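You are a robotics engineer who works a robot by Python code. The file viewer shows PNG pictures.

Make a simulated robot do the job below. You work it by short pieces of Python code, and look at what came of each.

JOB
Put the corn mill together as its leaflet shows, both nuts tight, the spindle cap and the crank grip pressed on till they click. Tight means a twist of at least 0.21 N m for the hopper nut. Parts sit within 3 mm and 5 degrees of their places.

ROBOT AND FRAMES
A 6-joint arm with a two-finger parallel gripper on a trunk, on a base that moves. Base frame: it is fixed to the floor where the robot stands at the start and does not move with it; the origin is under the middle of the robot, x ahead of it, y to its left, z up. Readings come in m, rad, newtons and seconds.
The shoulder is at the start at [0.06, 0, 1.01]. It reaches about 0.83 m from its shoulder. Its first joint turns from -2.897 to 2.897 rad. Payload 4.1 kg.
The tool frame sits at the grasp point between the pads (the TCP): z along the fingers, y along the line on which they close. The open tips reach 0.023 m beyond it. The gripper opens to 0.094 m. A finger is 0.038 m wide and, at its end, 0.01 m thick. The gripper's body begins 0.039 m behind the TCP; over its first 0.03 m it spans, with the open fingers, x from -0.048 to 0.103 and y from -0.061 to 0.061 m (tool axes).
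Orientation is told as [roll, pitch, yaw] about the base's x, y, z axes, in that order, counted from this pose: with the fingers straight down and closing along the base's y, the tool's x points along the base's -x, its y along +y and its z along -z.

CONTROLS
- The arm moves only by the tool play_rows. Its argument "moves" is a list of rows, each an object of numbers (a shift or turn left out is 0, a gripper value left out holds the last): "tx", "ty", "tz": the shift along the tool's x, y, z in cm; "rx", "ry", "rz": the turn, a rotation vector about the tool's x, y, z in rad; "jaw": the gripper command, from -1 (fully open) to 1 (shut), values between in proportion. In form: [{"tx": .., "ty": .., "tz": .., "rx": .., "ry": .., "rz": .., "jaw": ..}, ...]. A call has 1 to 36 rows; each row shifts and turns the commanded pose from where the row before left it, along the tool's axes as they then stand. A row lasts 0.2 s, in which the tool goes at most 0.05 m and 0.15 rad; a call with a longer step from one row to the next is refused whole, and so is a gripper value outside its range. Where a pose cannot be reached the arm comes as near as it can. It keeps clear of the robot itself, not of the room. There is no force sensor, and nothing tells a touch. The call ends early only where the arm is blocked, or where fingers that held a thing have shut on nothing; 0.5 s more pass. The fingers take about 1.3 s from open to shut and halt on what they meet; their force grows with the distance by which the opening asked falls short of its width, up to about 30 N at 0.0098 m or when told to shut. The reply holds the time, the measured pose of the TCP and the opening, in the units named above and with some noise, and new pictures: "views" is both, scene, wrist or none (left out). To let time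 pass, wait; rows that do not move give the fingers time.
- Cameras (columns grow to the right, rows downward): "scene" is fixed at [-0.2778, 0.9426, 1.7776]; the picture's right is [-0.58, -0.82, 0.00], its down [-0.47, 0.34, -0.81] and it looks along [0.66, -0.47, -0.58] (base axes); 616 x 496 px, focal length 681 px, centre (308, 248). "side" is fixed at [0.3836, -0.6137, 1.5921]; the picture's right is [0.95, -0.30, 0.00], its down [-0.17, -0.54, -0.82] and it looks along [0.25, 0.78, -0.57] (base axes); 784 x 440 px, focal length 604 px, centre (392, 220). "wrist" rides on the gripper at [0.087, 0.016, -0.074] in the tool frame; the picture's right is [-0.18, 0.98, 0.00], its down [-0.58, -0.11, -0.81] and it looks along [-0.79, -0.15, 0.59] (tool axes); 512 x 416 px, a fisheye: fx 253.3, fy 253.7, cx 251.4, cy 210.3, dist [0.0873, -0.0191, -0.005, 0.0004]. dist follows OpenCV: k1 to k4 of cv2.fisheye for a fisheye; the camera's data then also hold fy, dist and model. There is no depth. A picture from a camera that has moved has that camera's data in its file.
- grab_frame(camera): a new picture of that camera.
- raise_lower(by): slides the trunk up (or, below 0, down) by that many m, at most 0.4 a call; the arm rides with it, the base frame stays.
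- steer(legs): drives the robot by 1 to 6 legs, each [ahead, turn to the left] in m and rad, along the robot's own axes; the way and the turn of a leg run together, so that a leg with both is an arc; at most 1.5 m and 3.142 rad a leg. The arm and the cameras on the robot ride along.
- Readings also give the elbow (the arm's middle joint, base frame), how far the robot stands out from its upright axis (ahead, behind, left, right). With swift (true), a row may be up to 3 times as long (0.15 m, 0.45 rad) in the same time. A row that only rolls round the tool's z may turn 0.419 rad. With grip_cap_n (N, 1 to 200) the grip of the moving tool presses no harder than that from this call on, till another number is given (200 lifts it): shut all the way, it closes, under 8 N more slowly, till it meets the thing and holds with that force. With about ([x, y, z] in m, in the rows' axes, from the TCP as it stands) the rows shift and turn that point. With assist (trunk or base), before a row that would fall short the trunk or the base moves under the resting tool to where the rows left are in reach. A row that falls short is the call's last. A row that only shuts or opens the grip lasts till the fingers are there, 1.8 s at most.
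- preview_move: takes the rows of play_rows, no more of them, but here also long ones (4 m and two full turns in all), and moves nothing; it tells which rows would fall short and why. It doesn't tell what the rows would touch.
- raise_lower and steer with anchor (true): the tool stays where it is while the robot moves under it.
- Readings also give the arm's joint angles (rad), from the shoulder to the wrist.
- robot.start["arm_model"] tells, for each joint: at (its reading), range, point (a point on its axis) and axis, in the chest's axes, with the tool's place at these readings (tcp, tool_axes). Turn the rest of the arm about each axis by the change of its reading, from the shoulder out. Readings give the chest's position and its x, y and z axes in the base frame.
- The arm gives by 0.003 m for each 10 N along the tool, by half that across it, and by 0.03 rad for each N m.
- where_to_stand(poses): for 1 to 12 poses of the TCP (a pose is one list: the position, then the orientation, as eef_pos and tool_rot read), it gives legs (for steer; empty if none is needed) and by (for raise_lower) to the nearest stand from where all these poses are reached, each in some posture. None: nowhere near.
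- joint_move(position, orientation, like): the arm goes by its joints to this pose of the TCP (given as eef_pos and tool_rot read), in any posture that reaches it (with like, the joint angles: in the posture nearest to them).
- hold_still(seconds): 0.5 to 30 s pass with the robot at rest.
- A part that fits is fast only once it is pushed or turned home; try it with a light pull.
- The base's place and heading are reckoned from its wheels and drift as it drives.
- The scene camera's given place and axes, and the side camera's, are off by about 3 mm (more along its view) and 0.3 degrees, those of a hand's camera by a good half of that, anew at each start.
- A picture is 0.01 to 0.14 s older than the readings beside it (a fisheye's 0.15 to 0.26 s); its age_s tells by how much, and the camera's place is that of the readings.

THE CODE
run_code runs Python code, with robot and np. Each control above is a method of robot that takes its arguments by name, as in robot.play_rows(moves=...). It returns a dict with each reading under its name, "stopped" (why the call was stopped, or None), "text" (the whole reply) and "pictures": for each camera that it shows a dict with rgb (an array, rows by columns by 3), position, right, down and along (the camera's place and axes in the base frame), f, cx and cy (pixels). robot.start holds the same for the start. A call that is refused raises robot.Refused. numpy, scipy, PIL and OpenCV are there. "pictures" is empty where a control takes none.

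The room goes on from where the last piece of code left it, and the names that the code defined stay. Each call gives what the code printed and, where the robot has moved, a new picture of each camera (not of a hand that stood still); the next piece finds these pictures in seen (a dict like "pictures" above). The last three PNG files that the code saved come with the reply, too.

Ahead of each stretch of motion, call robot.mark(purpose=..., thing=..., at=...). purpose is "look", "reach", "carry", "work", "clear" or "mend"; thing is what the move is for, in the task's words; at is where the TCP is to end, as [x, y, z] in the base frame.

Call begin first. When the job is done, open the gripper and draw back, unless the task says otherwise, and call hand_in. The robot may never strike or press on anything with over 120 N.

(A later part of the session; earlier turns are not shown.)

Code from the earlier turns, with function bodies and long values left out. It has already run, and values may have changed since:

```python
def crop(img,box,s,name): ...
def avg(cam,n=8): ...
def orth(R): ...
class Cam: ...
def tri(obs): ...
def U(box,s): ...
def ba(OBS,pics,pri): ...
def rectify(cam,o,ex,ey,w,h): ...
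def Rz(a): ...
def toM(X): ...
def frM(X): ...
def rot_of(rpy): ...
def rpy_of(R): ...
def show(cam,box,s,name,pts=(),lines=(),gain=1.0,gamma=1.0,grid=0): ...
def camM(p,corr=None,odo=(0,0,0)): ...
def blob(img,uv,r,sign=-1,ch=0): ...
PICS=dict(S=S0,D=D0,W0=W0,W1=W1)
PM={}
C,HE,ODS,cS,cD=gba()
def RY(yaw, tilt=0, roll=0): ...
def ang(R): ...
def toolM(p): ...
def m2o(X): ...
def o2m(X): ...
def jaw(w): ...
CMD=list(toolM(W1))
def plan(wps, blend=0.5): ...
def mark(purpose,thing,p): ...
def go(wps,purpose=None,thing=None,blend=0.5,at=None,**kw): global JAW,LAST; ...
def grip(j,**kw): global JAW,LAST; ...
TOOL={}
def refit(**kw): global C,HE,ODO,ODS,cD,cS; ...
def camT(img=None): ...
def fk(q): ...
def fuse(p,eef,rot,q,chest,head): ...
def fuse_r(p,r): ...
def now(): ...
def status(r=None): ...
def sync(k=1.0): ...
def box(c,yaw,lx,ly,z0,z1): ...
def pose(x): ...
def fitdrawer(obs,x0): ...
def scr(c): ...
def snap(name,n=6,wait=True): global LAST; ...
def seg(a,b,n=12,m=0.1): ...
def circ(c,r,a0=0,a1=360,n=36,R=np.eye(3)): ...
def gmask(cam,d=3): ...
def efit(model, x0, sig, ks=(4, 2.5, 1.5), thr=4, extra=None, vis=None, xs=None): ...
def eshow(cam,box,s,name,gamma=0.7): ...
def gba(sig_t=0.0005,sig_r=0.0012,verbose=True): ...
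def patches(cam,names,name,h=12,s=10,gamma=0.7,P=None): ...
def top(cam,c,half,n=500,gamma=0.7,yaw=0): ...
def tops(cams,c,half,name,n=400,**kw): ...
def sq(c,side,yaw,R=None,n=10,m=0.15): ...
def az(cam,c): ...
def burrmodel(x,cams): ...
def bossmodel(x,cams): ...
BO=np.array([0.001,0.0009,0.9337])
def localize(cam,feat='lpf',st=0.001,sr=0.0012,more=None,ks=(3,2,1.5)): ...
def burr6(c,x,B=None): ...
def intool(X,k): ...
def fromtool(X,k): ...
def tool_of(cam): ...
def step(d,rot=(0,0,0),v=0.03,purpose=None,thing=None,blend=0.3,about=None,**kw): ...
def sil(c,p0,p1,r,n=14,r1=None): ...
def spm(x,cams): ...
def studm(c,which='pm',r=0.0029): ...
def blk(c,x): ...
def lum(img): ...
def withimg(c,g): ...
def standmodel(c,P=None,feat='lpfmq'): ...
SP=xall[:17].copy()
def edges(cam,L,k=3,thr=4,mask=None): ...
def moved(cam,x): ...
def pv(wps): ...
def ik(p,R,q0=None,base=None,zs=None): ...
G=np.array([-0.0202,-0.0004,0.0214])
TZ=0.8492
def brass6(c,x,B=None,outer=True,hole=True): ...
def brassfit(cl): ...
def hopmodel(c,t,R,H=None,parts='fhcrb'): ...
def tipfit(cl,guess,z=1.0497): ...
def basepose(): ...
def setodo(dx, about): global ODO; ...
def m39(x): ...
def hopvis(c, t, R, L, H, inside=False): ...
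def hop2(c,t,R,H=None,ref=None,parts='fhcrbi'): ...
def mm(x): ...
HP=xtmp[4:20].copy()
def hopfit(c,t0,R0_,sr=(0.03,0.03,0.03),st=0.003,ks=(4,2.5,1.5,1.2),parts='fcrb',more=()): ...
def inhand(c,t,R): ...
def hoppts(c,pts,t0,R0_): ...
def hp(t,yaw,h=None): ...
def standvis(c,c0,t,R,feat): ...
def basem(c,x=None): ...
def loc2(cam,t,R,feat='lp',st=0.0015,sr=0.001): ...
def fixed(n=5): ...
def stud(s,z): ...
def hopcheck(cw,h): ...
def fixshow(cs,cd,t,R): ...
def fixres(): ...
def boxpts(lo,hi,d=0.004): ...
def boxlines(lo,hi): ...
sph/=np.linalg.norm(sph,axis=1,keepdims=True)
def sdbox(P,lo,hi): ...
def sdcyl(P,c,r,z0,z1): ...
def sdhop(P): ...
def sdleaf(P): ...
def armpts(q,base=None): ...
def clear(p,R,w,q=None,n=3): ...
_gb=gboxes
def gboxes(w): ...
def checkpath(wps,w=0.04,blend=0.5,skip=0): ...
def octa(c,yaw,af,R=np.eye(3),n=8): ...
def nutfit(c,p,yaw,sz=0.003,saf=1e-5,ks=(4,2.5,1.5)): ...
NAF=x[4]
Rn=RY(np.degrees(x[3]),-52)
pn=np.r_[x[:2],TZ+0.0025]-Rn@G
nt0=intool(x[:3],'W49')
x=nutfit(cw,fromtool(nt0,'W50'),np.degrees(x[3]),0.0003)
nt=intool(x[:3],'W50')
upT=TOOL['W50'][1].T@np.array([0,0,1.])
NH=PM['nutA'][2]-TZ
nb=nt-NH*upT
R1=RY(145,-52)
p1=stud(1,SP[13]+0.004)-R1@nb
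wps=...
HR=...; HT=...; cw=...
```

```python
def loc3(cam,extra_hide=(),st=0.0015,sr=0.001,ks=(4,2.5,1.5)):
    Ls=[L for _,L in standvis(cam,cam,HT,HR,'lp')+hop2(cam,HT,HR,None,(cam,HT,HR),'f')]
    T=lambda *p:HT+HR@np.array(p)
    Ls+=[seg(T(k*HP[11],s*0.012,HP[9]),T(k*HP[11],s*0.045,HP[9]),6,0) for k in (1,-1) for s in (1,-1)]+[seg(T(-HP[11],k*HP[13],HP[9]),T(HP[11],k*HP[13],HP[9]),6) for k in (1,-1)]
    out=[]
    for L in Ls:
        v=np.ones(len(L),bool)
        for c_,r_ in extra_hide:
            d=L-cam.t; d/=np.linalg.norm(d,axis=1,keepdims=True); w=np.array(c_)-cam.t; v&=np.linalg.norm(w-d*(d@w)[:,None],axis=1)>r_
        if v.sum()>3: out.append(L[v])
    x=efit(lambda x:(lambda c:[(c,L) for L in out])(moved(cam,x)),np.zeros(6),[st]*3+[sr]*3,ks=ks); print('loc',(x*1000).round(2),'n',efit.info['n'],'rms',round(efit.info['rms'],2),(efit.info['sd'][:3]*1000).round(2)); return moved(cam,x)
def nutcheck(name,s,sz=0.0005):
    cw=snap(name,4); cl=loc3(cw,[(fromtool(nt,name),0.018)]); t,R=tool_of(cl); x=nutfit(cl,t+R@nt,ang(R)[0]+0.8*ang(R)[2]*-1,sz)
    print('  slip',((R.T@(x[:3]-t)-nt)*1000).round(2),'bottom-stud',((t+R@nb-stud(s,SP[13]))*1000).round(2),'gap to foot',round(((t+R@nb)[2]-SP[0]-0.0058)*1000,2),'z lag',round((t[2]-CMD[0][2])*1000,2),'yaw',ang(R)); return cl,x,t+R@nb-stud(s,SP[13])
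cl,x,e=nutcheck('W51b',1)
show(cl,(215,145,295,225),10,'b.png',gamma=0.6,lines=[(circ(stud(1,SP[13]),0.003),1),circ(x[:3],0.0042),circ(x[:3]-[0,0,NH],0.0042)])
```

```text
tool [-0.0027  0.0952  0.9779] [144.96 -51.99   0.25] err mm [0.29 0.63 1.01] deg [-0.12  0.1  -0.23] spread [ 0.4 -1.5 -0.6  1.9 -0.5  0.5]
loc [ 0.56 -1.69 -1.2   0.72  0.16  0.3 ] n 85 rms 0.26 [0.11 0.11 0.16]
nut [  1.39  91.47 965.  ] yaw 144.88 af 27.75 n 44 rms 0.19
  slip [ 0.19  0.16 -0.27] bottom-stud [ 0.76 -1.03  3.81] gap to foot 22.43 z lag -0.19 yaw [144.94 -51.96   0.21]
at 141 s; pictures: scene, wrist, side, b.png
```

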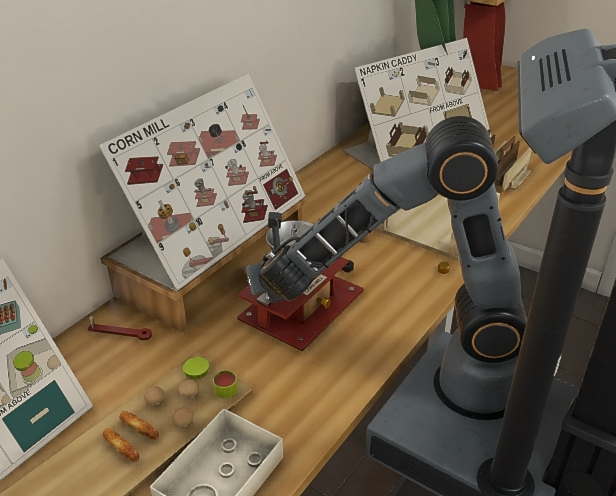

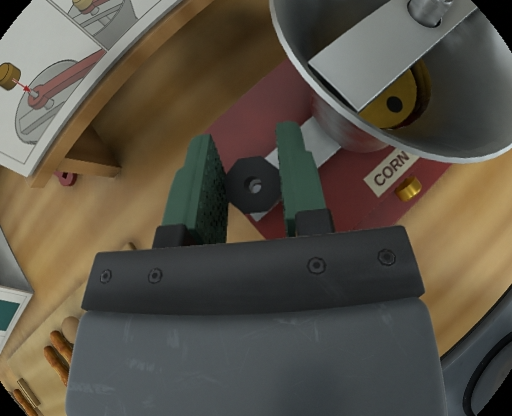

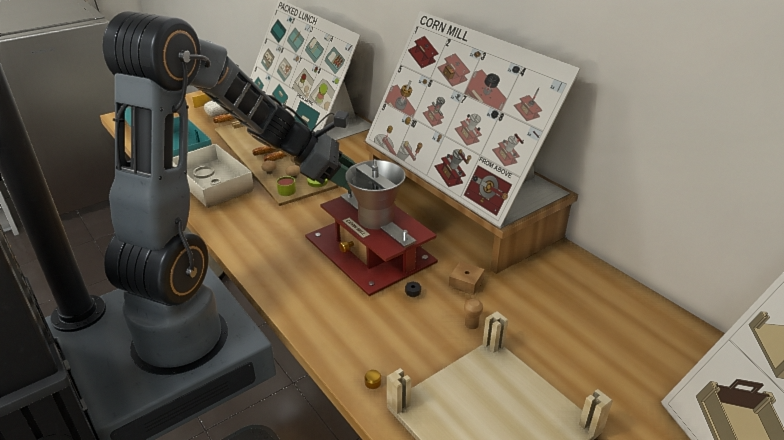

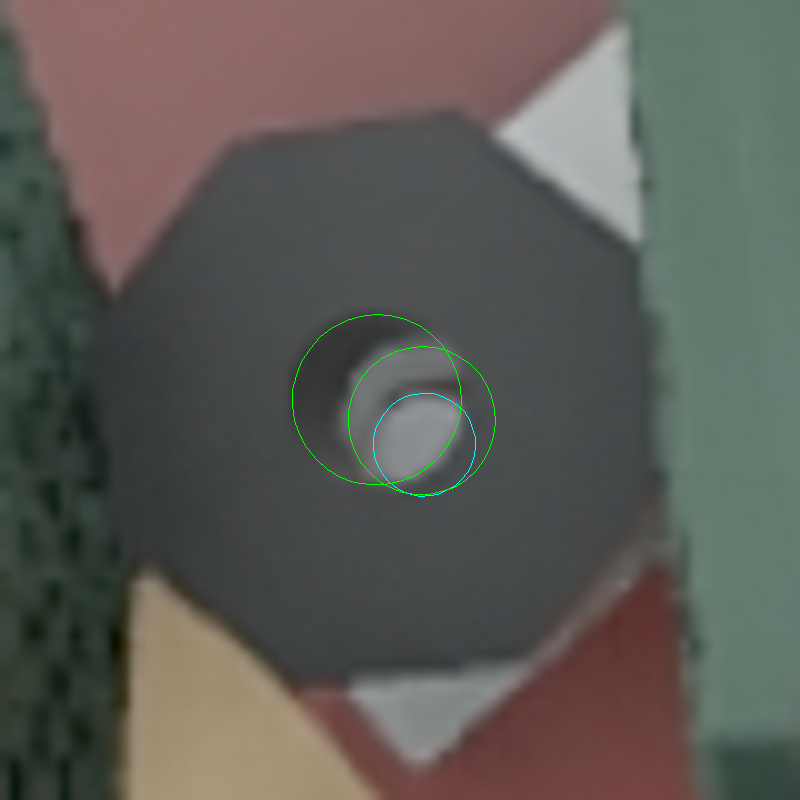

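```python
go([(CMD[0]+[-0.0008,0.0011,-0.002],None,0.01),(CMD[0]+[-0.0008,0.0011,-0.0068],None,0.012)],blend=0.3)
cl,x,e=nutcheck('W52',1)
show(cl,(215,145,295,225),10,'b.png',gamma=0.6,lines=[(circ(stud(1,SP[13]),0.003),1),circ(x[:3],0.0042),circ(x[:3]-[0,0,NH],0.0042)])
```

```text
tool [-0.0033  0.095   0.969 ] [144.92 -52.     0.18] err mm [ 0.44 -0.69 -1.1 ] deg [-0.09  0.06 -0.22] spread [-1.1 -0.9  1.6  0.6 -0.1  2. ]
  stopped None grip 0.0287 q [-0.534, 0.19, 0.0, 2.239, -1.351, 0.831, -0.944] trunk [-0.44, 0.15] t 142.1
tool [-0.0034  0.095   0.969 ] [144.92 -52.     0.17] err mm [ 0.39 -0.65 -1.1 ] deg [-0.09  0.06 -0.22] spread [-1.  -0.9  1.6  0.7 -0.   2. ]
loc [-0.1  -1.   -0.9   0.99  0.18  0.65] n 95 rms 0.25 [0.1  0.11 0.14]
nut [  0.04  92.06 956.45] yaw 144.81 af 27.75 n 43 rms 0.2
  slip [ 0.23  0.13 -0.32] bottom-stud [-0.58 -0.46 -4.8 ] gap to foot 13.83 z lag -1.99 yaw [144.9  -51.96   0.11]
at 143 s; pictures: scene, wrist, side, b.png
```

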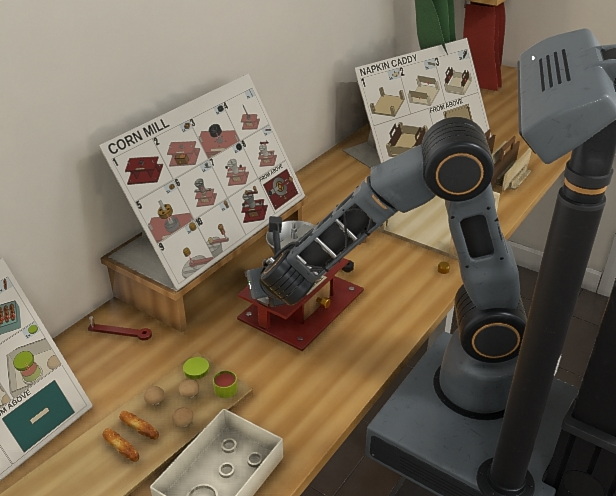

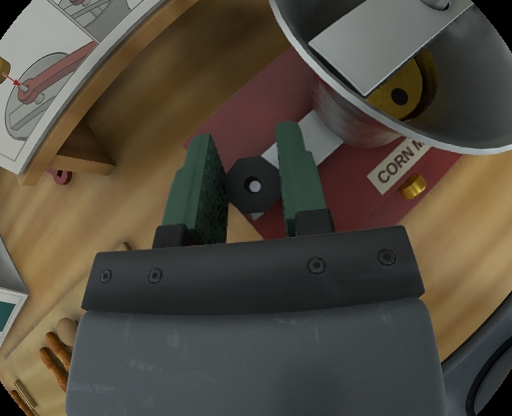

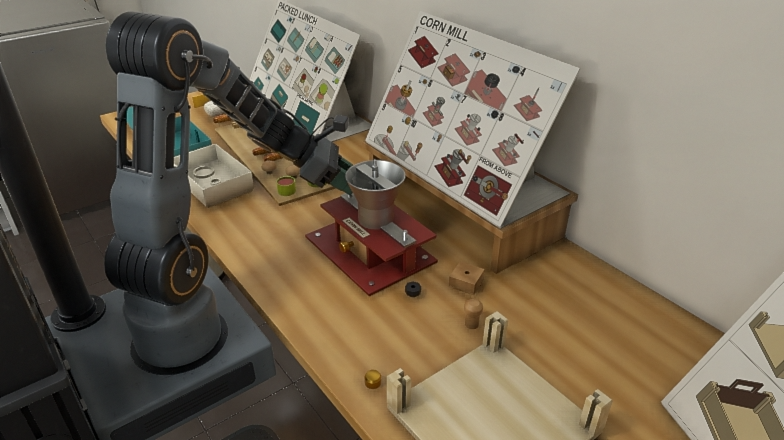

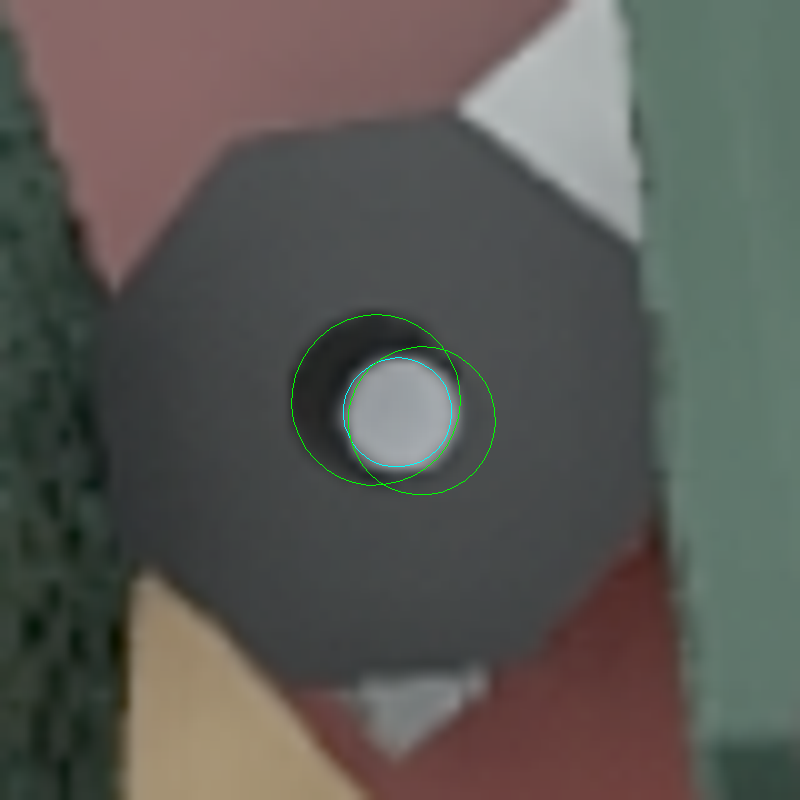

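```python
step([0.0003,0.0003,-0.006],v=0.015)
cl,x,e=nutcheck('W53',1)
if tool_of(cl)[0][2]-CMD[0][2]<0:
    step([0,0,-0.005],v=0.015); cl,x,e=nutcheck('W54',1)
show(cl,(215,145,295,225),10,'b.png',gamma=0.6,lines=[(circ(stud(1,SP[13]),0.003),1),circ(x[:3],0.0042)])
```

```text
tool [-0.0024  0.0963  0.9623] [145.02 -51.98   0.22] err mm [ 1.08  0.31 -1.87] deg [-0.1   0.1  -0.15] spread [-2.4 -0.3 -0.7  0.   0.   0.7]
  stopped None grip 0.0287 q [-0.536, 0.211, 0.0, 2.239, -1.367, 0.827, -0.92] trunk [-0.44, 0.15] t 143.7
tool [-0.0023  0.0963  0.9625] [145.   -52.02   0.22] err mm [ 1.12  0.36 -1.64] deg [-0.12  0.06 -0.18] spread [-2.4 -0.3 -0.7  0.1  0.3  0.8]
loc [-0.27 -1.45 -0.92  1.41  0.85  0.13] n 100 rms 0.25 [0.09 0.1  0.13]
nut [  0.78  92.96 950.05] yaw 144.62 af 27.75 n 41 rms 0.22
  slip [ 0.33  0.15 -0.45] bottom-stud [  0.19   0.44 -11.36] gap to foot 7.26 z lag -2.56 yaw [144.95 -51.94   0.16]
tool [-0.0028  0.0958  0.9576] [144.95 -51.96   0.37] err mm [ 0.67 -0.1  -1.56] deg [-0.17  0.16 -0.34] spread [-1.8 -0.7 -0.4  0.3  0.2  0.9]
  stopped None grip 0.0287 q [-0.538, 0.223, 0.0, 2.241, -1.377, 0.827, -0.901] trunk [-0.44, 0.15] t 145.3
tool [-0.0028  0.0959  0.9576] [144.96 -51.97   0.39] err mm [ 0.64 -0.02 -1.54] deg [-0.18  0.17 -0.35] spread [-1.8 -0.8 -0.3  0.1  0.1  0.9]
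loc [-0.22 -1.21 -0.83  0.9  -0.37  0.4 ] n 102 rms 0.22 [0.09 0.1  0.1 ]
nut [  0.54  92.64 945.19] yaw 145.58 af 27.75 n 38 rms 0.22
  slip [ 0.36  0.2  -0.33] bottom-stud [ -0.13   0.18 -16.17] gap to foot 2.46 z lag -2.36 yaw [144.91 -51.95   0.3 ]
at 146 s; pictures: scene, wrist, side, b.png
```

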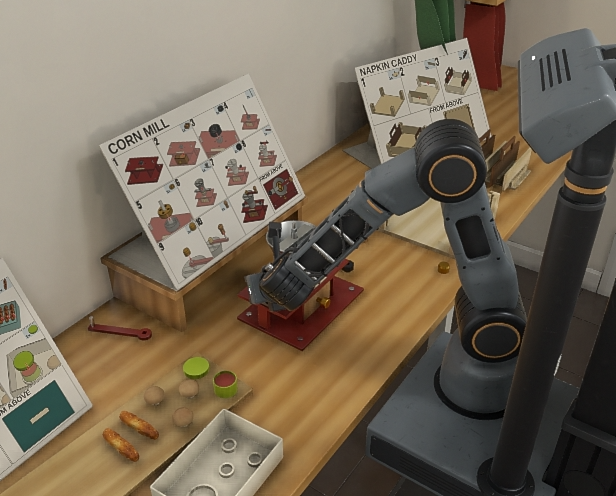

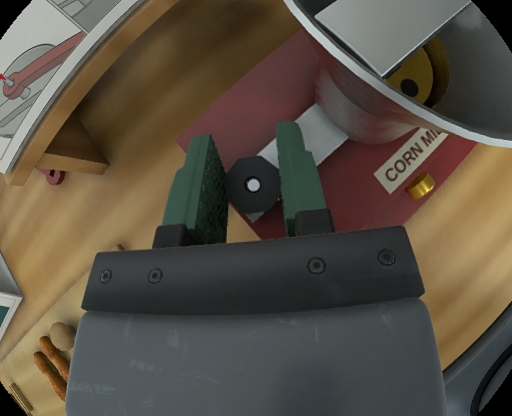

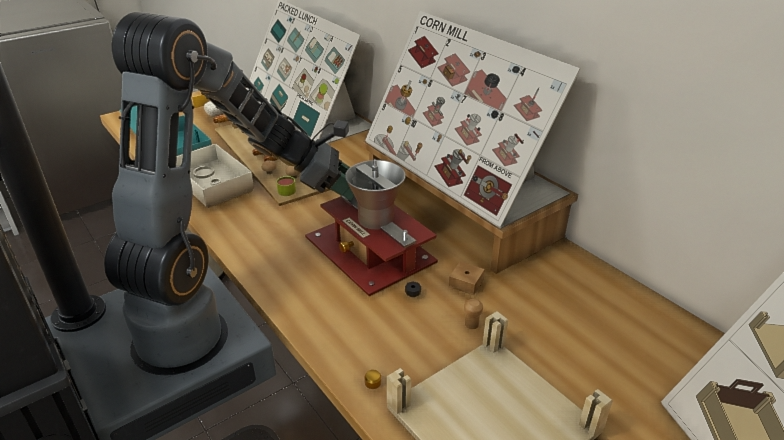

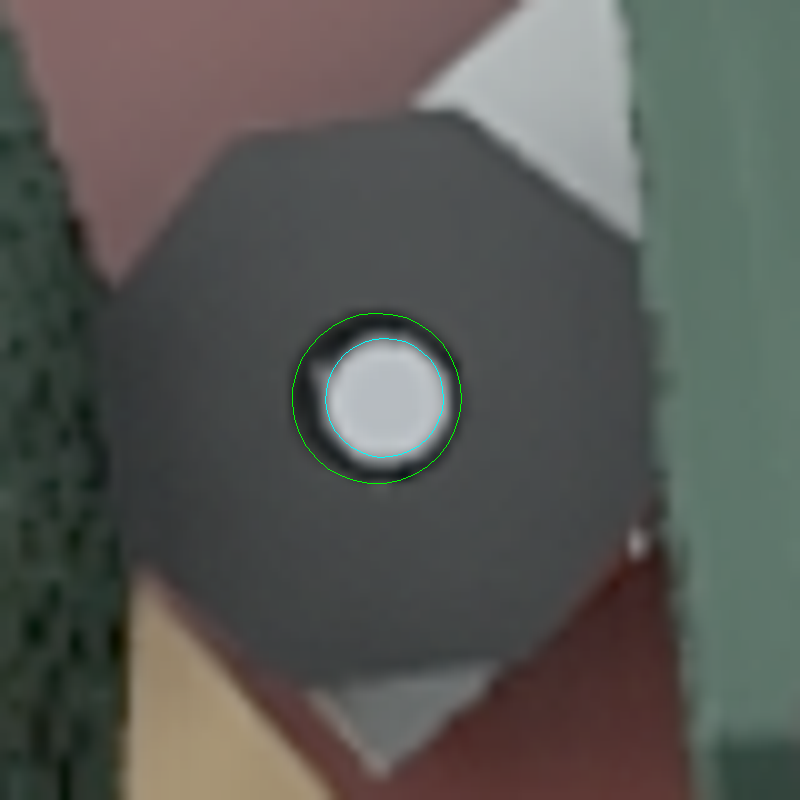

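```python
step([0,0,-0.002],v=0.01); cl,x,e=nutcheck('W55',1)
```

```text
tool [-0.0029  0.0957  0.9575] [144.95 -52.01   0.31] err mm [ 0.56 -0.23  0.4 ] deg [-0.16  0.1  -0.29] spread [-1.7 -0.8 -0.4  0.3 -0.4  0.7]
  stopped None grip 0.0287 q [-0.536, 0.223, 0.0, 2.243, -1.381, 0.827, -0.897] trunk [-0.44, 0.15] t 146.7
tool [-0.0029  0.0957  0.9575] [144.99 -52.01   0.31] err mm [ 0.56 -0.27  0.4 ] deg [-0.16  0.1  -0.25] spread [-1.7 -0.8 -0.3  0.4 -0.5  0.7]
loc [-0.25 -0.88 -0.68  0.46 -0.83  0.79] n 105 rms 0.22 [0.09 0.1  0.1 ]
nut [  0.52  92.7  945.27] yaw 145.47 af 27.75 n 38 rms 0.21
  slip [ 0.35  0.17 -0.31] bottom-stud [ -0.14   0.22 -16.06] gap to foot 2.56 z lag -0.26 yaw [144.97 -52.04   0.23]
at 147 s; pictures: scene, wrist, side
```

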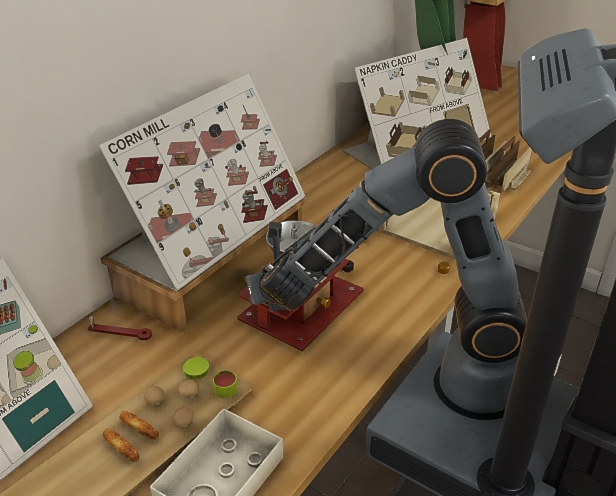

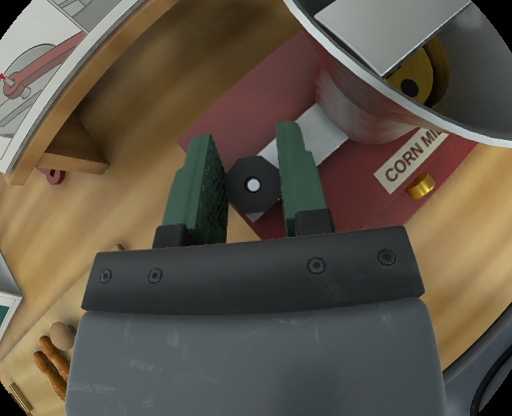

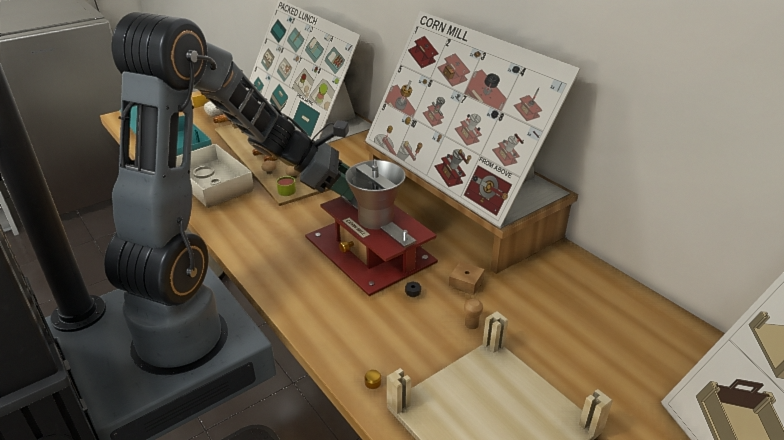

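```python
nt=np.array([-0.00657,-0.00035,0.01041]); nb=nt-NH*upT
def arc(dyaw,dz=0,dxy=(0,0),j=None,pt=None,v=0.1):
    pt=nb if pt is None else pt; c=CMD[0]+CMD[1]@pt; n=max(int(np.ceil(abs(dyaw)/4)),1); W_=[]
    for i in range(1,n+1):
        R=Rz(np.radians(dyaw*i/n))@CMD[1]; W_.append((c+np.r_[dxy,dz]*i/n-R@pt,R,v)+(() if j is None else (j,)))
    return W_
wps=arc(-90,-0.0005)
if checkpath(wps,0.03)>0:
    go(wps,'work','first hopper nut',blend=0.4)
    cl,x,e=nutcheck('W56',1)
    show(cl,(215,145,295,225),10,'b.png',gamma=0.6,lines=[(circ(stud(1,SP[13]),0.003),1),circ(x[:3],0.0042)])
```

```text
14 rows; q [-0.4   0.73  0.    1.42 -0.44  1.8  -0.47] 0.0 [('feet', (3.6, 11)), ('plate', (9.5, 11)), ('hop', (20.1, 1)), ('leaf', (27.6, 13)), ('shelf', (36.8, 11)), ('base', (67.4, 4))]
tool [0.0032 0.0978 0.958 ] [ 55.24 -52.11   0.1 ] err mm [1.   0.47 1.38] deg [-0.06  0.11  0.16] spread [-0.7 -0.1 -1.1  0.8 -1.2 -0.1]
  stopped None grip 0.0285 q [-0.401, 0.73, 0.0, 1.415, -0.443, 1.803, -0.473] trunk [-0.44, 0.15] t 150.1
tool [0.0033 0.0978 0.9579] [ 55.31 -52.1    0.28] err mm [1.02 0.43 1.29] deg [0.02 0.19 0.09] spread [-0.7 -0.2 -1.1  0.9 -1.3 -0.5]
loc [-0.18 -1.36 -0.91  0.48  0.78  0.52] n 112 rms 0.32 [0.12 0.15 0.12]
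nut [  0.77  92.79 945.26] yaw 56.27 af 27.75 n 42 rms 0.13
  slip [-0.02  0.01  0.22] bottom-stud [  0.02   0.45 -15.45] gap to foot 3.17 z lag 0.37 yaw [ 55.41 -52.1    0.36]
at 151 s; pictures: scene, wrist, side, b.png
```

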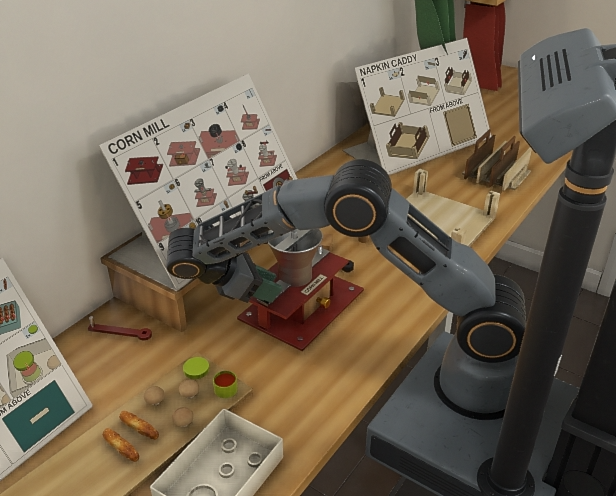

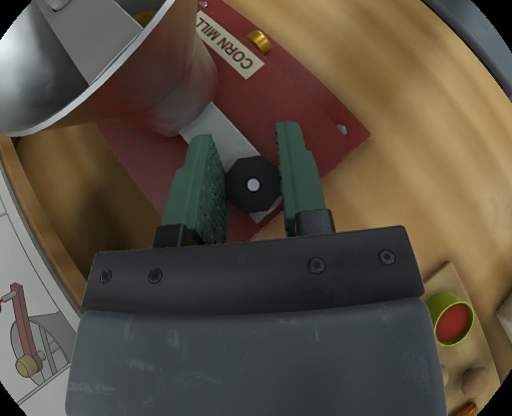

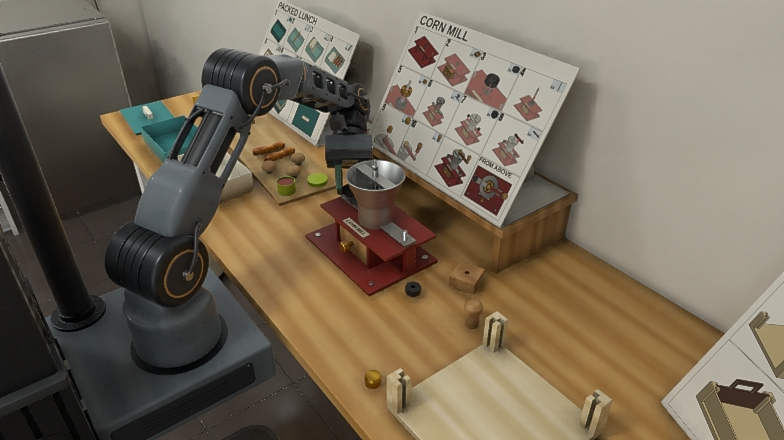

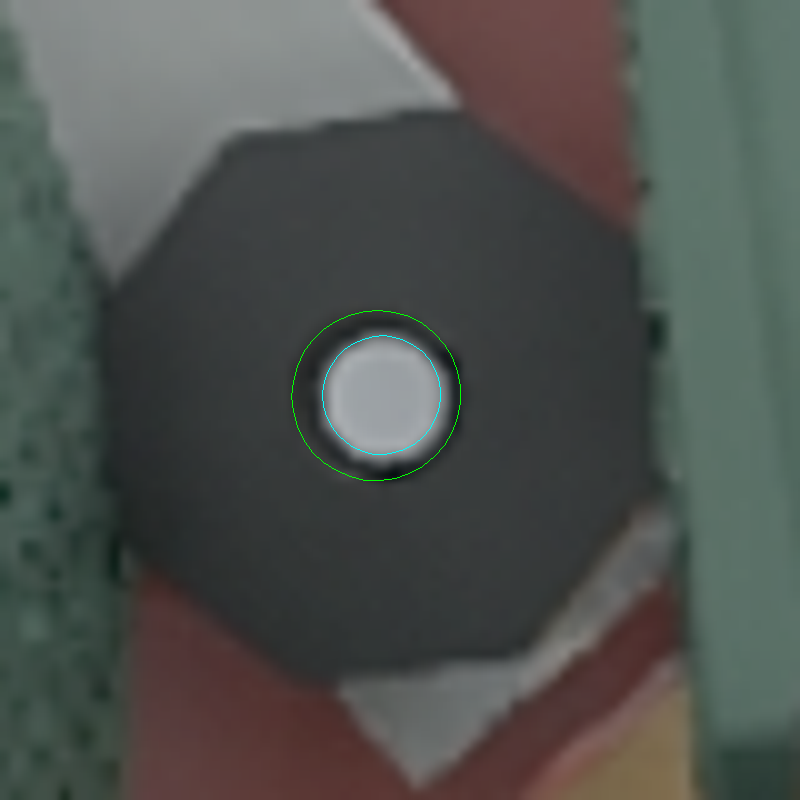

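```python
def relyaw(cl,x):
    t,R=tool_of(cl); return (np.degrees(x[3])-(np.degrees(np.arctan2(R[1,1],R[0,1]))-90)+22.5)%45-22.5
def nutfit(c,p,yaw,sz=0.003,saf=1e-5,ks=(4,2.5,1.5),scan=True):
    if scan:
        best=[]
        for d in np.arange(-22.5,22.5,2.5):
            s=0
            for L in octa(p,np.radians(yaw+d),NAF):
                pt,nm,ok=edges(c,L,2.5,4,gmask(c)); s+=(np.exp(-((pt-c.proj(L))**2).sum(1)/1.0)*ok).sum()
            best.append((s,d))
        yaw=yaw+max(best)[1]
    x=efit(lambda x:[(c,L) for L in octa(x[:3],x[3],x[4])],np.r_[p,np.radians(yaw),NAF],[.002,.002,sz,.2,saf],ks=ks); print('nut',(x[:3]*1000).round(2),'yaw',round(np.degrees(x[3]),2),'rel',round(relyaw(c,x),2),'n',efit.info['n'],'rms',round(efit.info['rms'],2)); return x
def stroke(s,thing,name,back=90,fwd=90,dz=-0.0004,dzb=0):
    mark('work',thing,CMD[0]); grip(jaw(0.04))
    go(arc(back,dzb),blend=0.4)
    grip(1); nutcheck(name+'a',s)
    go(arc(-fwd,dz),blend=0.4)
    cl,x,e=nutcheck(name+'b',s); return cl,x,relyaw(cl,x)
cl,x,ry=stroke(1,'first hopper nut','W57',dzb=0.001)
if abs(ry)<2.5: cl,x,ry=stroke(1,'first hopper nut','W58')
show(cl,(215,145,295,225),10,'b.png',gamma=0.6,lines=[(circ(stud(1,SP[13]),0.003),1),circ(x[:3],0.0042)])
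```

```text
tool [0.0035 0.0992 0.9561] [ 55.39 -52.19   0.3 ] err mm [ 1.22  1.84 -0.52] deg [-0.05  0.26  0.15] spread [-1.4 -2.1 -0.2  0.7 -1.8  0.2]
  stopped None grip 0.0393 q [-0.401, 0.735, 0.0, 1.412, -0.44, 1.803, -0.473] trunk [-0.44, 0.15] t 151.3
tool [-0.0043  0.0959  0.9572] [144.67 -52.16  -0.2 ] err mm [-0.86 -0.06 -0.44] deg [ 0.   -0.2  -0.17] spread [-1.8  0.3 -0.8  0.8  0.6 -0.3]
  stopped None grip 0.0393 q [-0.538, 0.222, 0.0, 2.25, -1.393, 0.824, -0.881] trunk [-0.44, 0.15] t 154.4
tool [-0.0041  0.0962  0.9571] [144.79 -52.16  -0.13] err mm [-0.65  0.24 -0.52] deg [-0.03 -0.18 -0.1 ] spread [-1.1 -0.6  0.4  0.   0.2  0.6]
  stopped None grip 0.0285 q [-0.539, 0.22, 0.0, 2.25, -1.389, 0.824, -0.887] trunk [-0.44, 0.15] t 155.3
tool [-0.0041  0.0962  0.9571] [144.73 -52.16  -0.18] err mm [-0.63  0.24 -0.52] deg [-0.   -0.19 -0.13] spread [-1.1 -0.6  0.4  0.1  0.2  0.6]
loc [-0.06 -0.9  -0.34  1.12 -0.54  0.59] n 108 rms 0.22 [0.09 0.09 0.1 ]
nut [  0.59  92.6  944.94] yaw 146.4 rel 1.49 n 35 rms 0.22
  slip [ 0.57 -0.01  1.17] bottom-stud [ -1.15   0.79 -15.65] gap to foot 2.97 z lag -0.84 yaw [144.67 -52.15  -0.29]
tool [0.0035 0.098  0.9578] [ 55.26 -51.7    0.08] err mm [1.25 0.61 0.55] deg [ 0.27 -0.13  0.2 ] spread [-2.5  1.3  1.   0.6 -0.4  0.5]
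  stopped None grip 0.0285 q [-0.4, 0.726, 0.0, 1.419, -0.442, 1.796, -0.475] trunk [-0.44, 0.15] t 158.6
tool [0.0036 0.0981 0.9578] [ 55.13 -51.69  -0.01] err mm [1.31 0.75 0.61] deg [ 0.25 -0.18  0.13] spread [-2.4  1.3  1.   0.6  0.1  0.8]
loc [ 0.2  -0.75 -0.59  0.74  1.07 -0.14] n 116 rms 0.36 [0.12 0.15 0.12]
nut [  0.78  92.84 945.3 ] yaw 57.55 rel 2.43 n 42 rms 0.16
  slip [0.57 0.03 1.23] bottom-stud [  0.83   1.53 -15.25] gap to foot 3.37 z lag -0.0 yaw [ 55.21 -51.69   0.11]
tool [0.0033 0.0967 0.9588] [ 55.03 -51.75  -0.03] err mm [ 1.02 -0.7   1.58] deg [ 0.19 -0.16  0.05] spread [-1.8 -0.3 -0.  -0.6  0.1  0.4]
  stopped None grip 0.0394 q [-0.4, 0.723, 0.0, 1.421, -0.44, 1.798, -0.473] trunk [-0.44, 0.15] t 159.9
tool [-0.0021  0.0974  0.9571] [145.38 -52.17   0.53] err mm [ 1.33  1.47 -0.15] deg [-0.37  0.04 -0.04] spread [-2.3 -0.4 -0.9  0.2 -0.8 -0.8]
  stopped None grip 0.0394 q [-0.538, 0.229, 0.0, 2.241, -1.386, 0.827, -0.895] trunk [-0.44, 0.15] t 162.8
tool [-0.0027  0.0967  0.9567] [144.87 -52.31   0.06] err mm [ 0.74  0.73 -0.51] deg [-0.21 -0.23 -0.18] spread [-1.3 -1.9 -1.3  0.4 -1.4 -0.3]
  stopped None grip 0.0281 q [-0.538, 0.227, 0.0, 2.246, -1.395, 0.827, -0.881] trunk [-0.44, 0.15] t 163.8
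tool [-0.0027  0.0967  0.9567] [144.87 -52.31   0.06] err mm [ 0.74  0.74 -0.51] deg [-0.21 -0.23 -0.18] spread [-1.3 -1.9 -1.3  0.3 -1.4 -0.3]
loc [-0.67 -2.16 -1.54  1.88 -0.13  0.49] n 106 rms 0.24 [0.09 0.1  0.11]
nut [  0.58  92.43 943.89] yaw 147.03 rel 2.18 n 36 rms 0.19
  slip [ 0.43 -0.02  0.13] bottom-stud [ -0.42   0.04 -17.24] gap to foot 1.38 z lag -2.03 yaw [144.78 -52.25  -0.09]
tool [0.0035 0.0974 0.9562] [ 55.04 -52.03   0.16] err mm [ 1.28  0.06 -0.64] deg [ 0.03  0.1  -0.09] spread [-1.4 -0.6 -0.3  0.4 -0.5  1. ]
  stopped None grip 0.0281 q [-0.4, 0.73, 0.0, 1.417, -0.44, 1.799, -0.471] trunk [-0.44, 0.15] t 167.2
tool [0.0035 0.0975 0.9561] [ 54.92 -52.1    0.05] err mm [ 1.25  0.08 -0.74] deg [-0.06  0.08 -0.12] spread [-1.4 -0.6 -0.3  0.3 -0.5  0.5]
loc [-0.18 -0.7  -0.4   0.5   1.21  0.34] n 113 rms 0.32 [0.12 0.15 0.13]
nut [  0.87  92.72 944.13] yaw 57.0 rel 2.11 n 44 rms 0.15
  slip [ 0.34 -0.13  0.38] bottom-stud [  0.23   0.72 -16.77] gap to foot 1.85 z lag -1.16 yaw [ 55.03 -52.12   0.17]
at 168 s; pictures: scene, wrist, side, b.png
```

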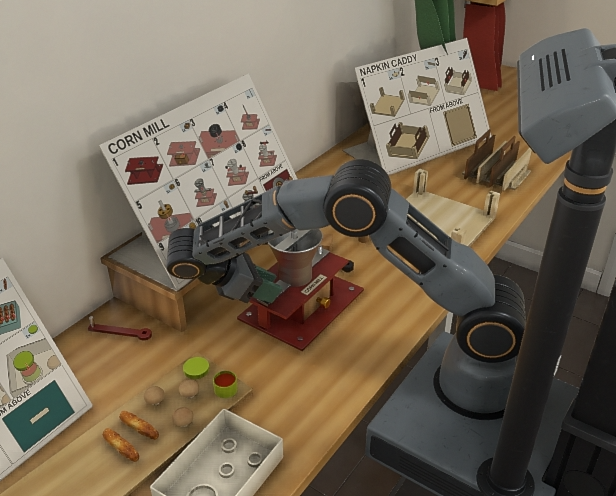

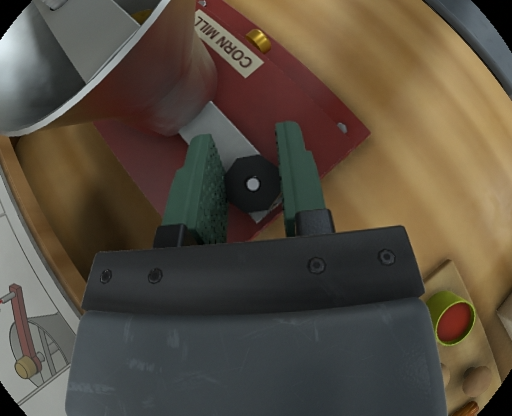

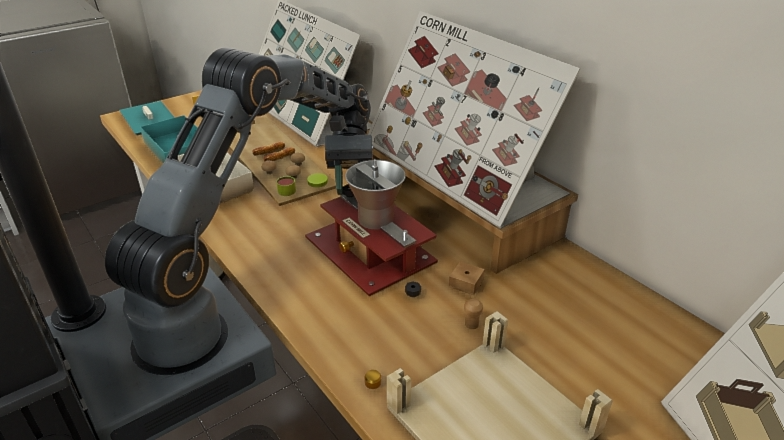

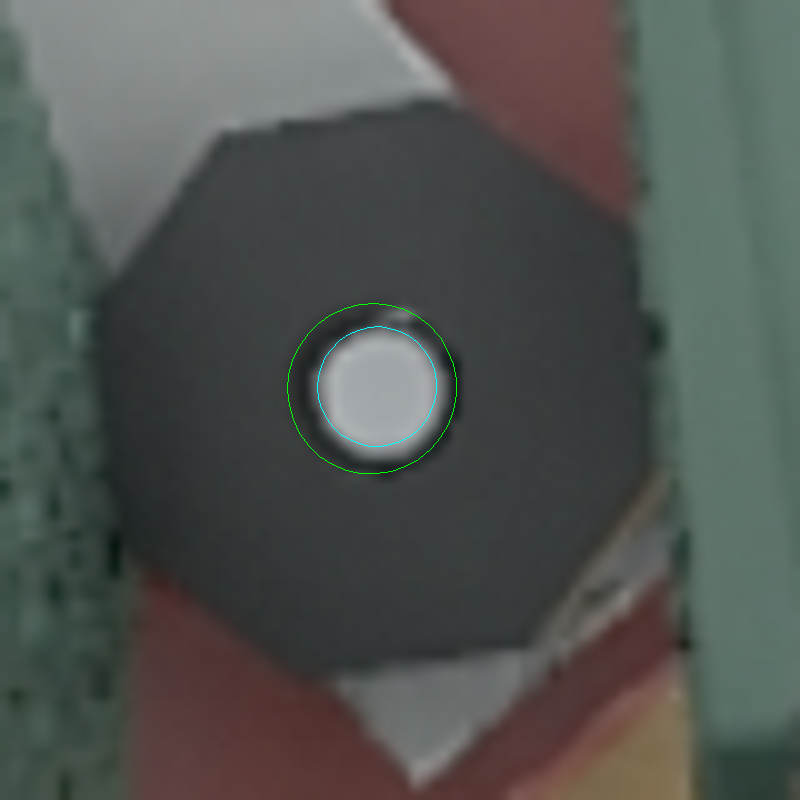

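```python
import inspect
print(CMD[0],ang(CMD[1]))
```

```text
[0.0022 0.0974 0.9568] [ 55. -52.  -0.]
at 168 s; pictures: none, as the robot has not moved
```

```python
cl,x,ry=stroke(1,'first hopper nut','W59'); print(ry)
```

```text
tool [0.0034 0.0965 0.9573] [ 54.94 -52.06   0.09] err mm [ 1.19 -0.9   0.45] deg [-0.01  0.08 -0.14] spread [-2.2  1.3 -0.2 -0.7  1.4  0.8]
  stopped None grip 0.0394 q [-0.4, 0.73, 0.0, 1.415, -0.44, 1.803, -0.471] trunk [-0.44, 0.15] t 168.5
tool [-0.0033  0.0953  0.9564] [144.91 -52.21   0.13] err mm [ 0.13 -0.64 -0.43] deg [-0.18 -0.13 -0.19] spread [-1.6 -1.3 -1.   0.4 -0.2  1. ]
  stopped None grip 0.0394 q [-0.536, 0.223, 0.0, 2.248, -1.391, 0.826, -0.887] trunk [-0.44, 0.15] t 171.4
tool [-0.0019  0.095   0.9579] [144.78 -52.2   -0.07] err mm [ 1.6  -0.94  1.08] deg [-0.08 -0.19 -0.16] spread [-2.2  0.2 -0.9 -0.5  0.1  0.2]
  stopped None grip 0.0285 q [-0.534, 0.222, 0.0, 2.246, -1.391, 0.824, -0.888] trunk [-0.44, 0.15] t 172.2
tool [-0.0017  0.0951  0.9579] [144.75 -52.2   -0.07] err mm [ 1.73 -0.85  1.11] deg [-0.08 -0.19 -0.19] spread [-2.3  0.2 -0.9 -0.   0.6  0.3]
loc [-0.74 -0.97 -1.34  0.72 -0.11  0.85] n 104 rms 0.22 [0.08 0.09 0.1 ]
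nut [  0.07  93.06 945.57] yaw 132.38 rel -12.48 n 32 rms 0.37
  slip [-0.46 -0.15 -1.47] bottom-stud [  0.47  -0.46 -15.84] gap to foot 2.78 z lag -0.22 yaw [144.75 -52.18  -0.13]
tool [0.0019 0.0963 0.9577] [ 54.73 -52.12  -0.12] err mm [-0.38 -1.13  1.27] deg [-0.14  0.01 -0.17] spread [-2.   0.9 -1.2  1.6 -0.1 -0.1]
  stopped None grip 0.0285 q [-0.398, 0.728, 0.0, 1.419, -0.442, 1.801, -0.469] trunk [-0.44, 0.15] t 175.6
tool [0.002  0.096  0.9578] [ 54.75 -52.19   0.03] err mm [-0.28 -1.39  1.36] deg [-0.14  0.12 -0.27] spread [-0.7 -0.5 -0.8  1.1 -0.1  0. ]
loc [ 0.71 -0.23 -1.22  0.26  1.18  0.85] n 104 rms 0.3 [0.12 0.17 0.15]
nut [  0.82  93.   945.62] yaw 50.29 rel -4.49 n 38 rms 0.38
  slip [-0.05  0.14 -1.11] bottom-stud [ -0.43  -0.34 -15.89] gap to foot 2.73 z lag 0.12 yaw [ 54.88 -52.21   0.13]
-4.494190685849006
at 176 s; pictures: scene, wrist, side
```

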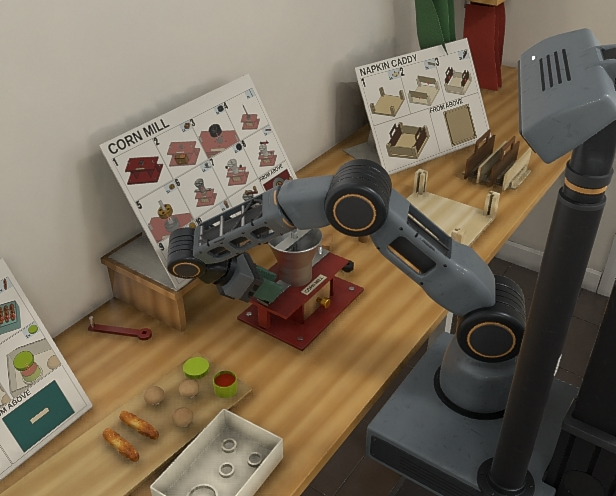

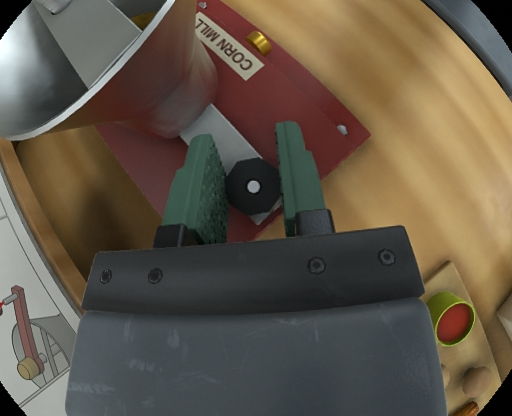

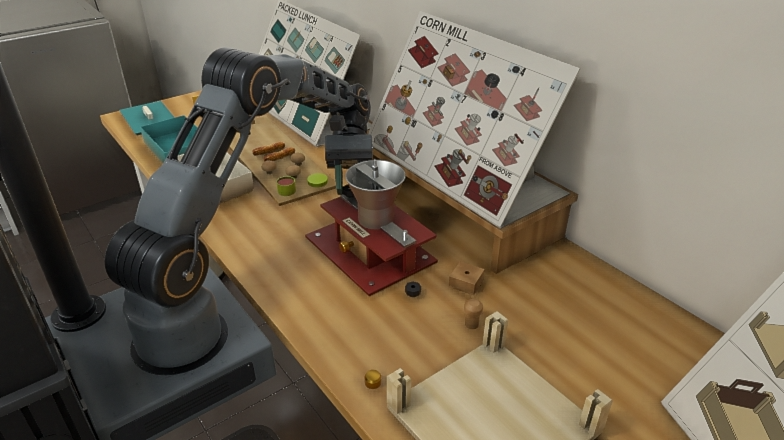

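```python
print([k for k in C.keys()][-14:])
print(NAF,NH,nt,nb)
from PIL import Image
names=[k for k in C.keys()][-8:]
ims=[]
for k in names:
    a=PICS[k]['rgb']; a=np.clip(np.array(a,float),0,255)
    im=Image.fromarray((255*(a/255)**0.6).astype(np.uint8)).crop((193,127,313,247)).resize((420,420),Image.BICUBIC); ims.append(np.array(im))
Image.fromarray(np.vstack([np.hstack(ims[:4]),np.hstack(ims[4:])])).save('a.png'); print(names)
```

```text
['W50', 'W51', 'W51b', 'W52', 'W53', 'W54', 'W55', 'W56', 'W57a', 'W57b', 'W58a', 'W58b', 'W59a', 'W59b']
0.02775061592093569 0.018869990218025157 [-0.0066 -0.0003  0.0104] [-0.0214 -0.0003  0.022 ]
['W55', 'W56', 'W57a', 'W57b', 'W58a', 'W58b', 'W59a', 'W59b']
at 176 s; pictures: a.png
```

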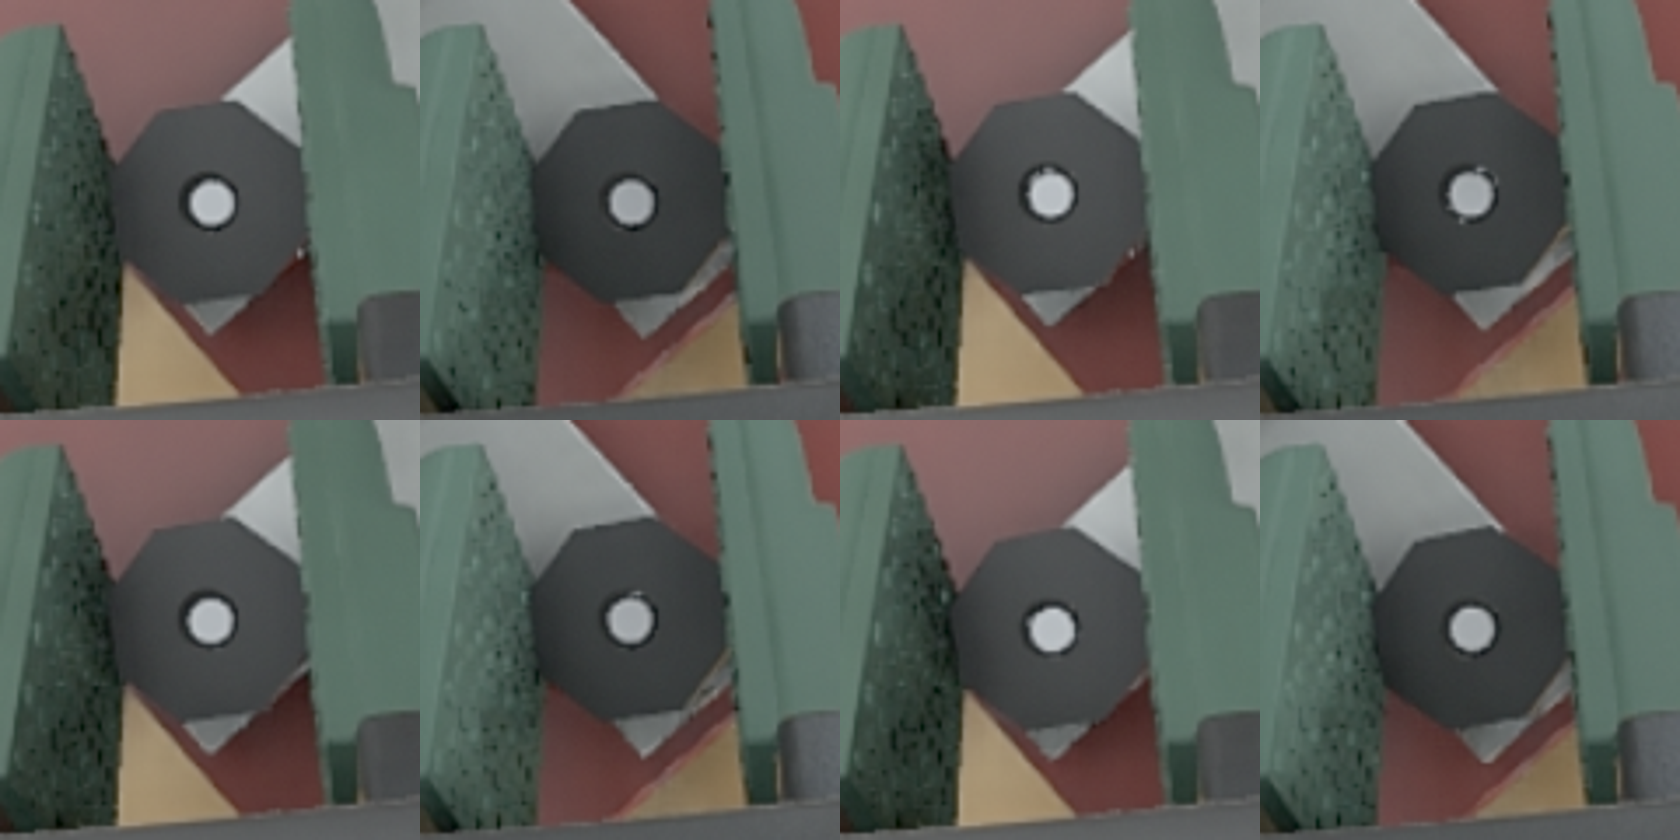

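```python
def nutfit2(cl,s,z0=0.944):
    t,R=tool_of(cl); yaw=np.degrees(np.arctan2(R[1,1],R[0,1]))-90
    p=np.r_[stud(s,z0)[:2],z0]
    best=[]
    for d in np.arange(-22.5,22.5,2.5):
      for dx in (-0.0005,0,0.0005):
        for dy in (-0.0005,0,0.0005):
            sc=0
            for L in octa(p+[dx,dy,0],np.radians(yaw+d),NAF):
                pt,nm,ok=edges(cl,L,2.5,4,gmask(cl)); sc+=(np.exp(-((pt-cl.proj(L))**2).sum(1)/0.5)*ok).sum()
            best.append((sc,d,dx,dy))
    b=max(best)
    return nutfit(cl,p+[b[2],b[3],0],yaw+b[1],0.003,ks=(2,1.5,1.5),scan=False)
CL={}
for k in names:
    CL[k]=loc3(C[k],[(fromtool(nt,k),0.018)]); x=nutfit2(CL[k],1); print(k,'  nut-stud',((x[:3]-stud(1,SP[13]))*1000).round(2), 'cam-nut',round(np.linalg.norm(CL[k].p-x[:3])*1000,2) if hasattr(CL[k],'p') else '')
```

```text
loc [-0.25 -0.88 -0.68  0.46 -0.83  0.79] n 105 rms 0.22 [0.09 0.1  0.1 ]
nut [  0.46  92.69 945.59] yaw -214.81 rel 0.4 n 37 rms 0.2
W55   nut-stud [-0.27  0.18  3.59] cam-nut 
loc [-0.18 -1.36 -0.91  0.48  0.78  0.52] n 112 rms 0.32 [0.12 0.15 0.12]
nut [  0.76  92.79 945.19] yaw 56.35 rel 1.23 n 42 rms 0.13
W56   nut-stud [0.03 0.28 3.19] cam-nut 
loc [-0.06 -0.9  -0.34  1.12 -0.54  0.59] n 108 rms 0.22 [0.09 0.09 0.1 ]
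nut [  0.64  92.6  944.65] yaw -213.71 rel 1.39 n 38 rms 0.22
W57a   nut-stud [-0.09  0.09  2.66] cam-nut 
loc [ 0.2  -0.75 -0.59  0.74  1.07 -0.14] n 116 rms 0.36 [0.12 0.15 0.12]
nut [  0.79  92.78 944.89] yaw 57.41 rel 2.28 n 43 rms 0.16
W57b   nut-stud [0.06 0.27 2.89] cam-nut 
loc [-0.67 -2.16 -1.54  1.88 -0.13  0.49] n 106 rms 0.24 [0.09 0.1  0.11]
nut [  0.57  92.42 944.01] yaw -213.01 rel 2.14 n 36 rms 0.2
W58a   nut-stud [-0.17 -0.09  2.02] cam-nut 
loc [-0.18 -0.7  -0.4   0.5   1.21  0.34] n 113 rms 0.32 [0.12 0.15 0.13]
nut [  0.86  92.72 944.16] yaw 56.98 rel 2.09 n 44 rms 0.16
W58b   nut-stud [0.13 0.22 2.16] cam-nut 
loc [-0.74 -0.97 -1.34  0.72 -0.11  0.85] n 104 rms 0.22 [0.08 0.09 0.1 ]
nut [  0.46  92.56 944.29] yaw -211.72 rel 3.42 n 38 rms 0.22
W59a   nut-stud [-0.27  0.06  2.29] cam-nut 
loc [ 0.71 -0.23 -1.22  0.26  1.18  0.85] n 104 rms 0.3 [0.12 0.17 0.15]
nut [  0.84  92.78 944.03] yaw 58.46 rel 3.68 n 42 rms 0.16
W59b   nut-stud [0.1  0.27 2.03] cam-nut
at 176 s; pictures: none, as the robot has not moved
```

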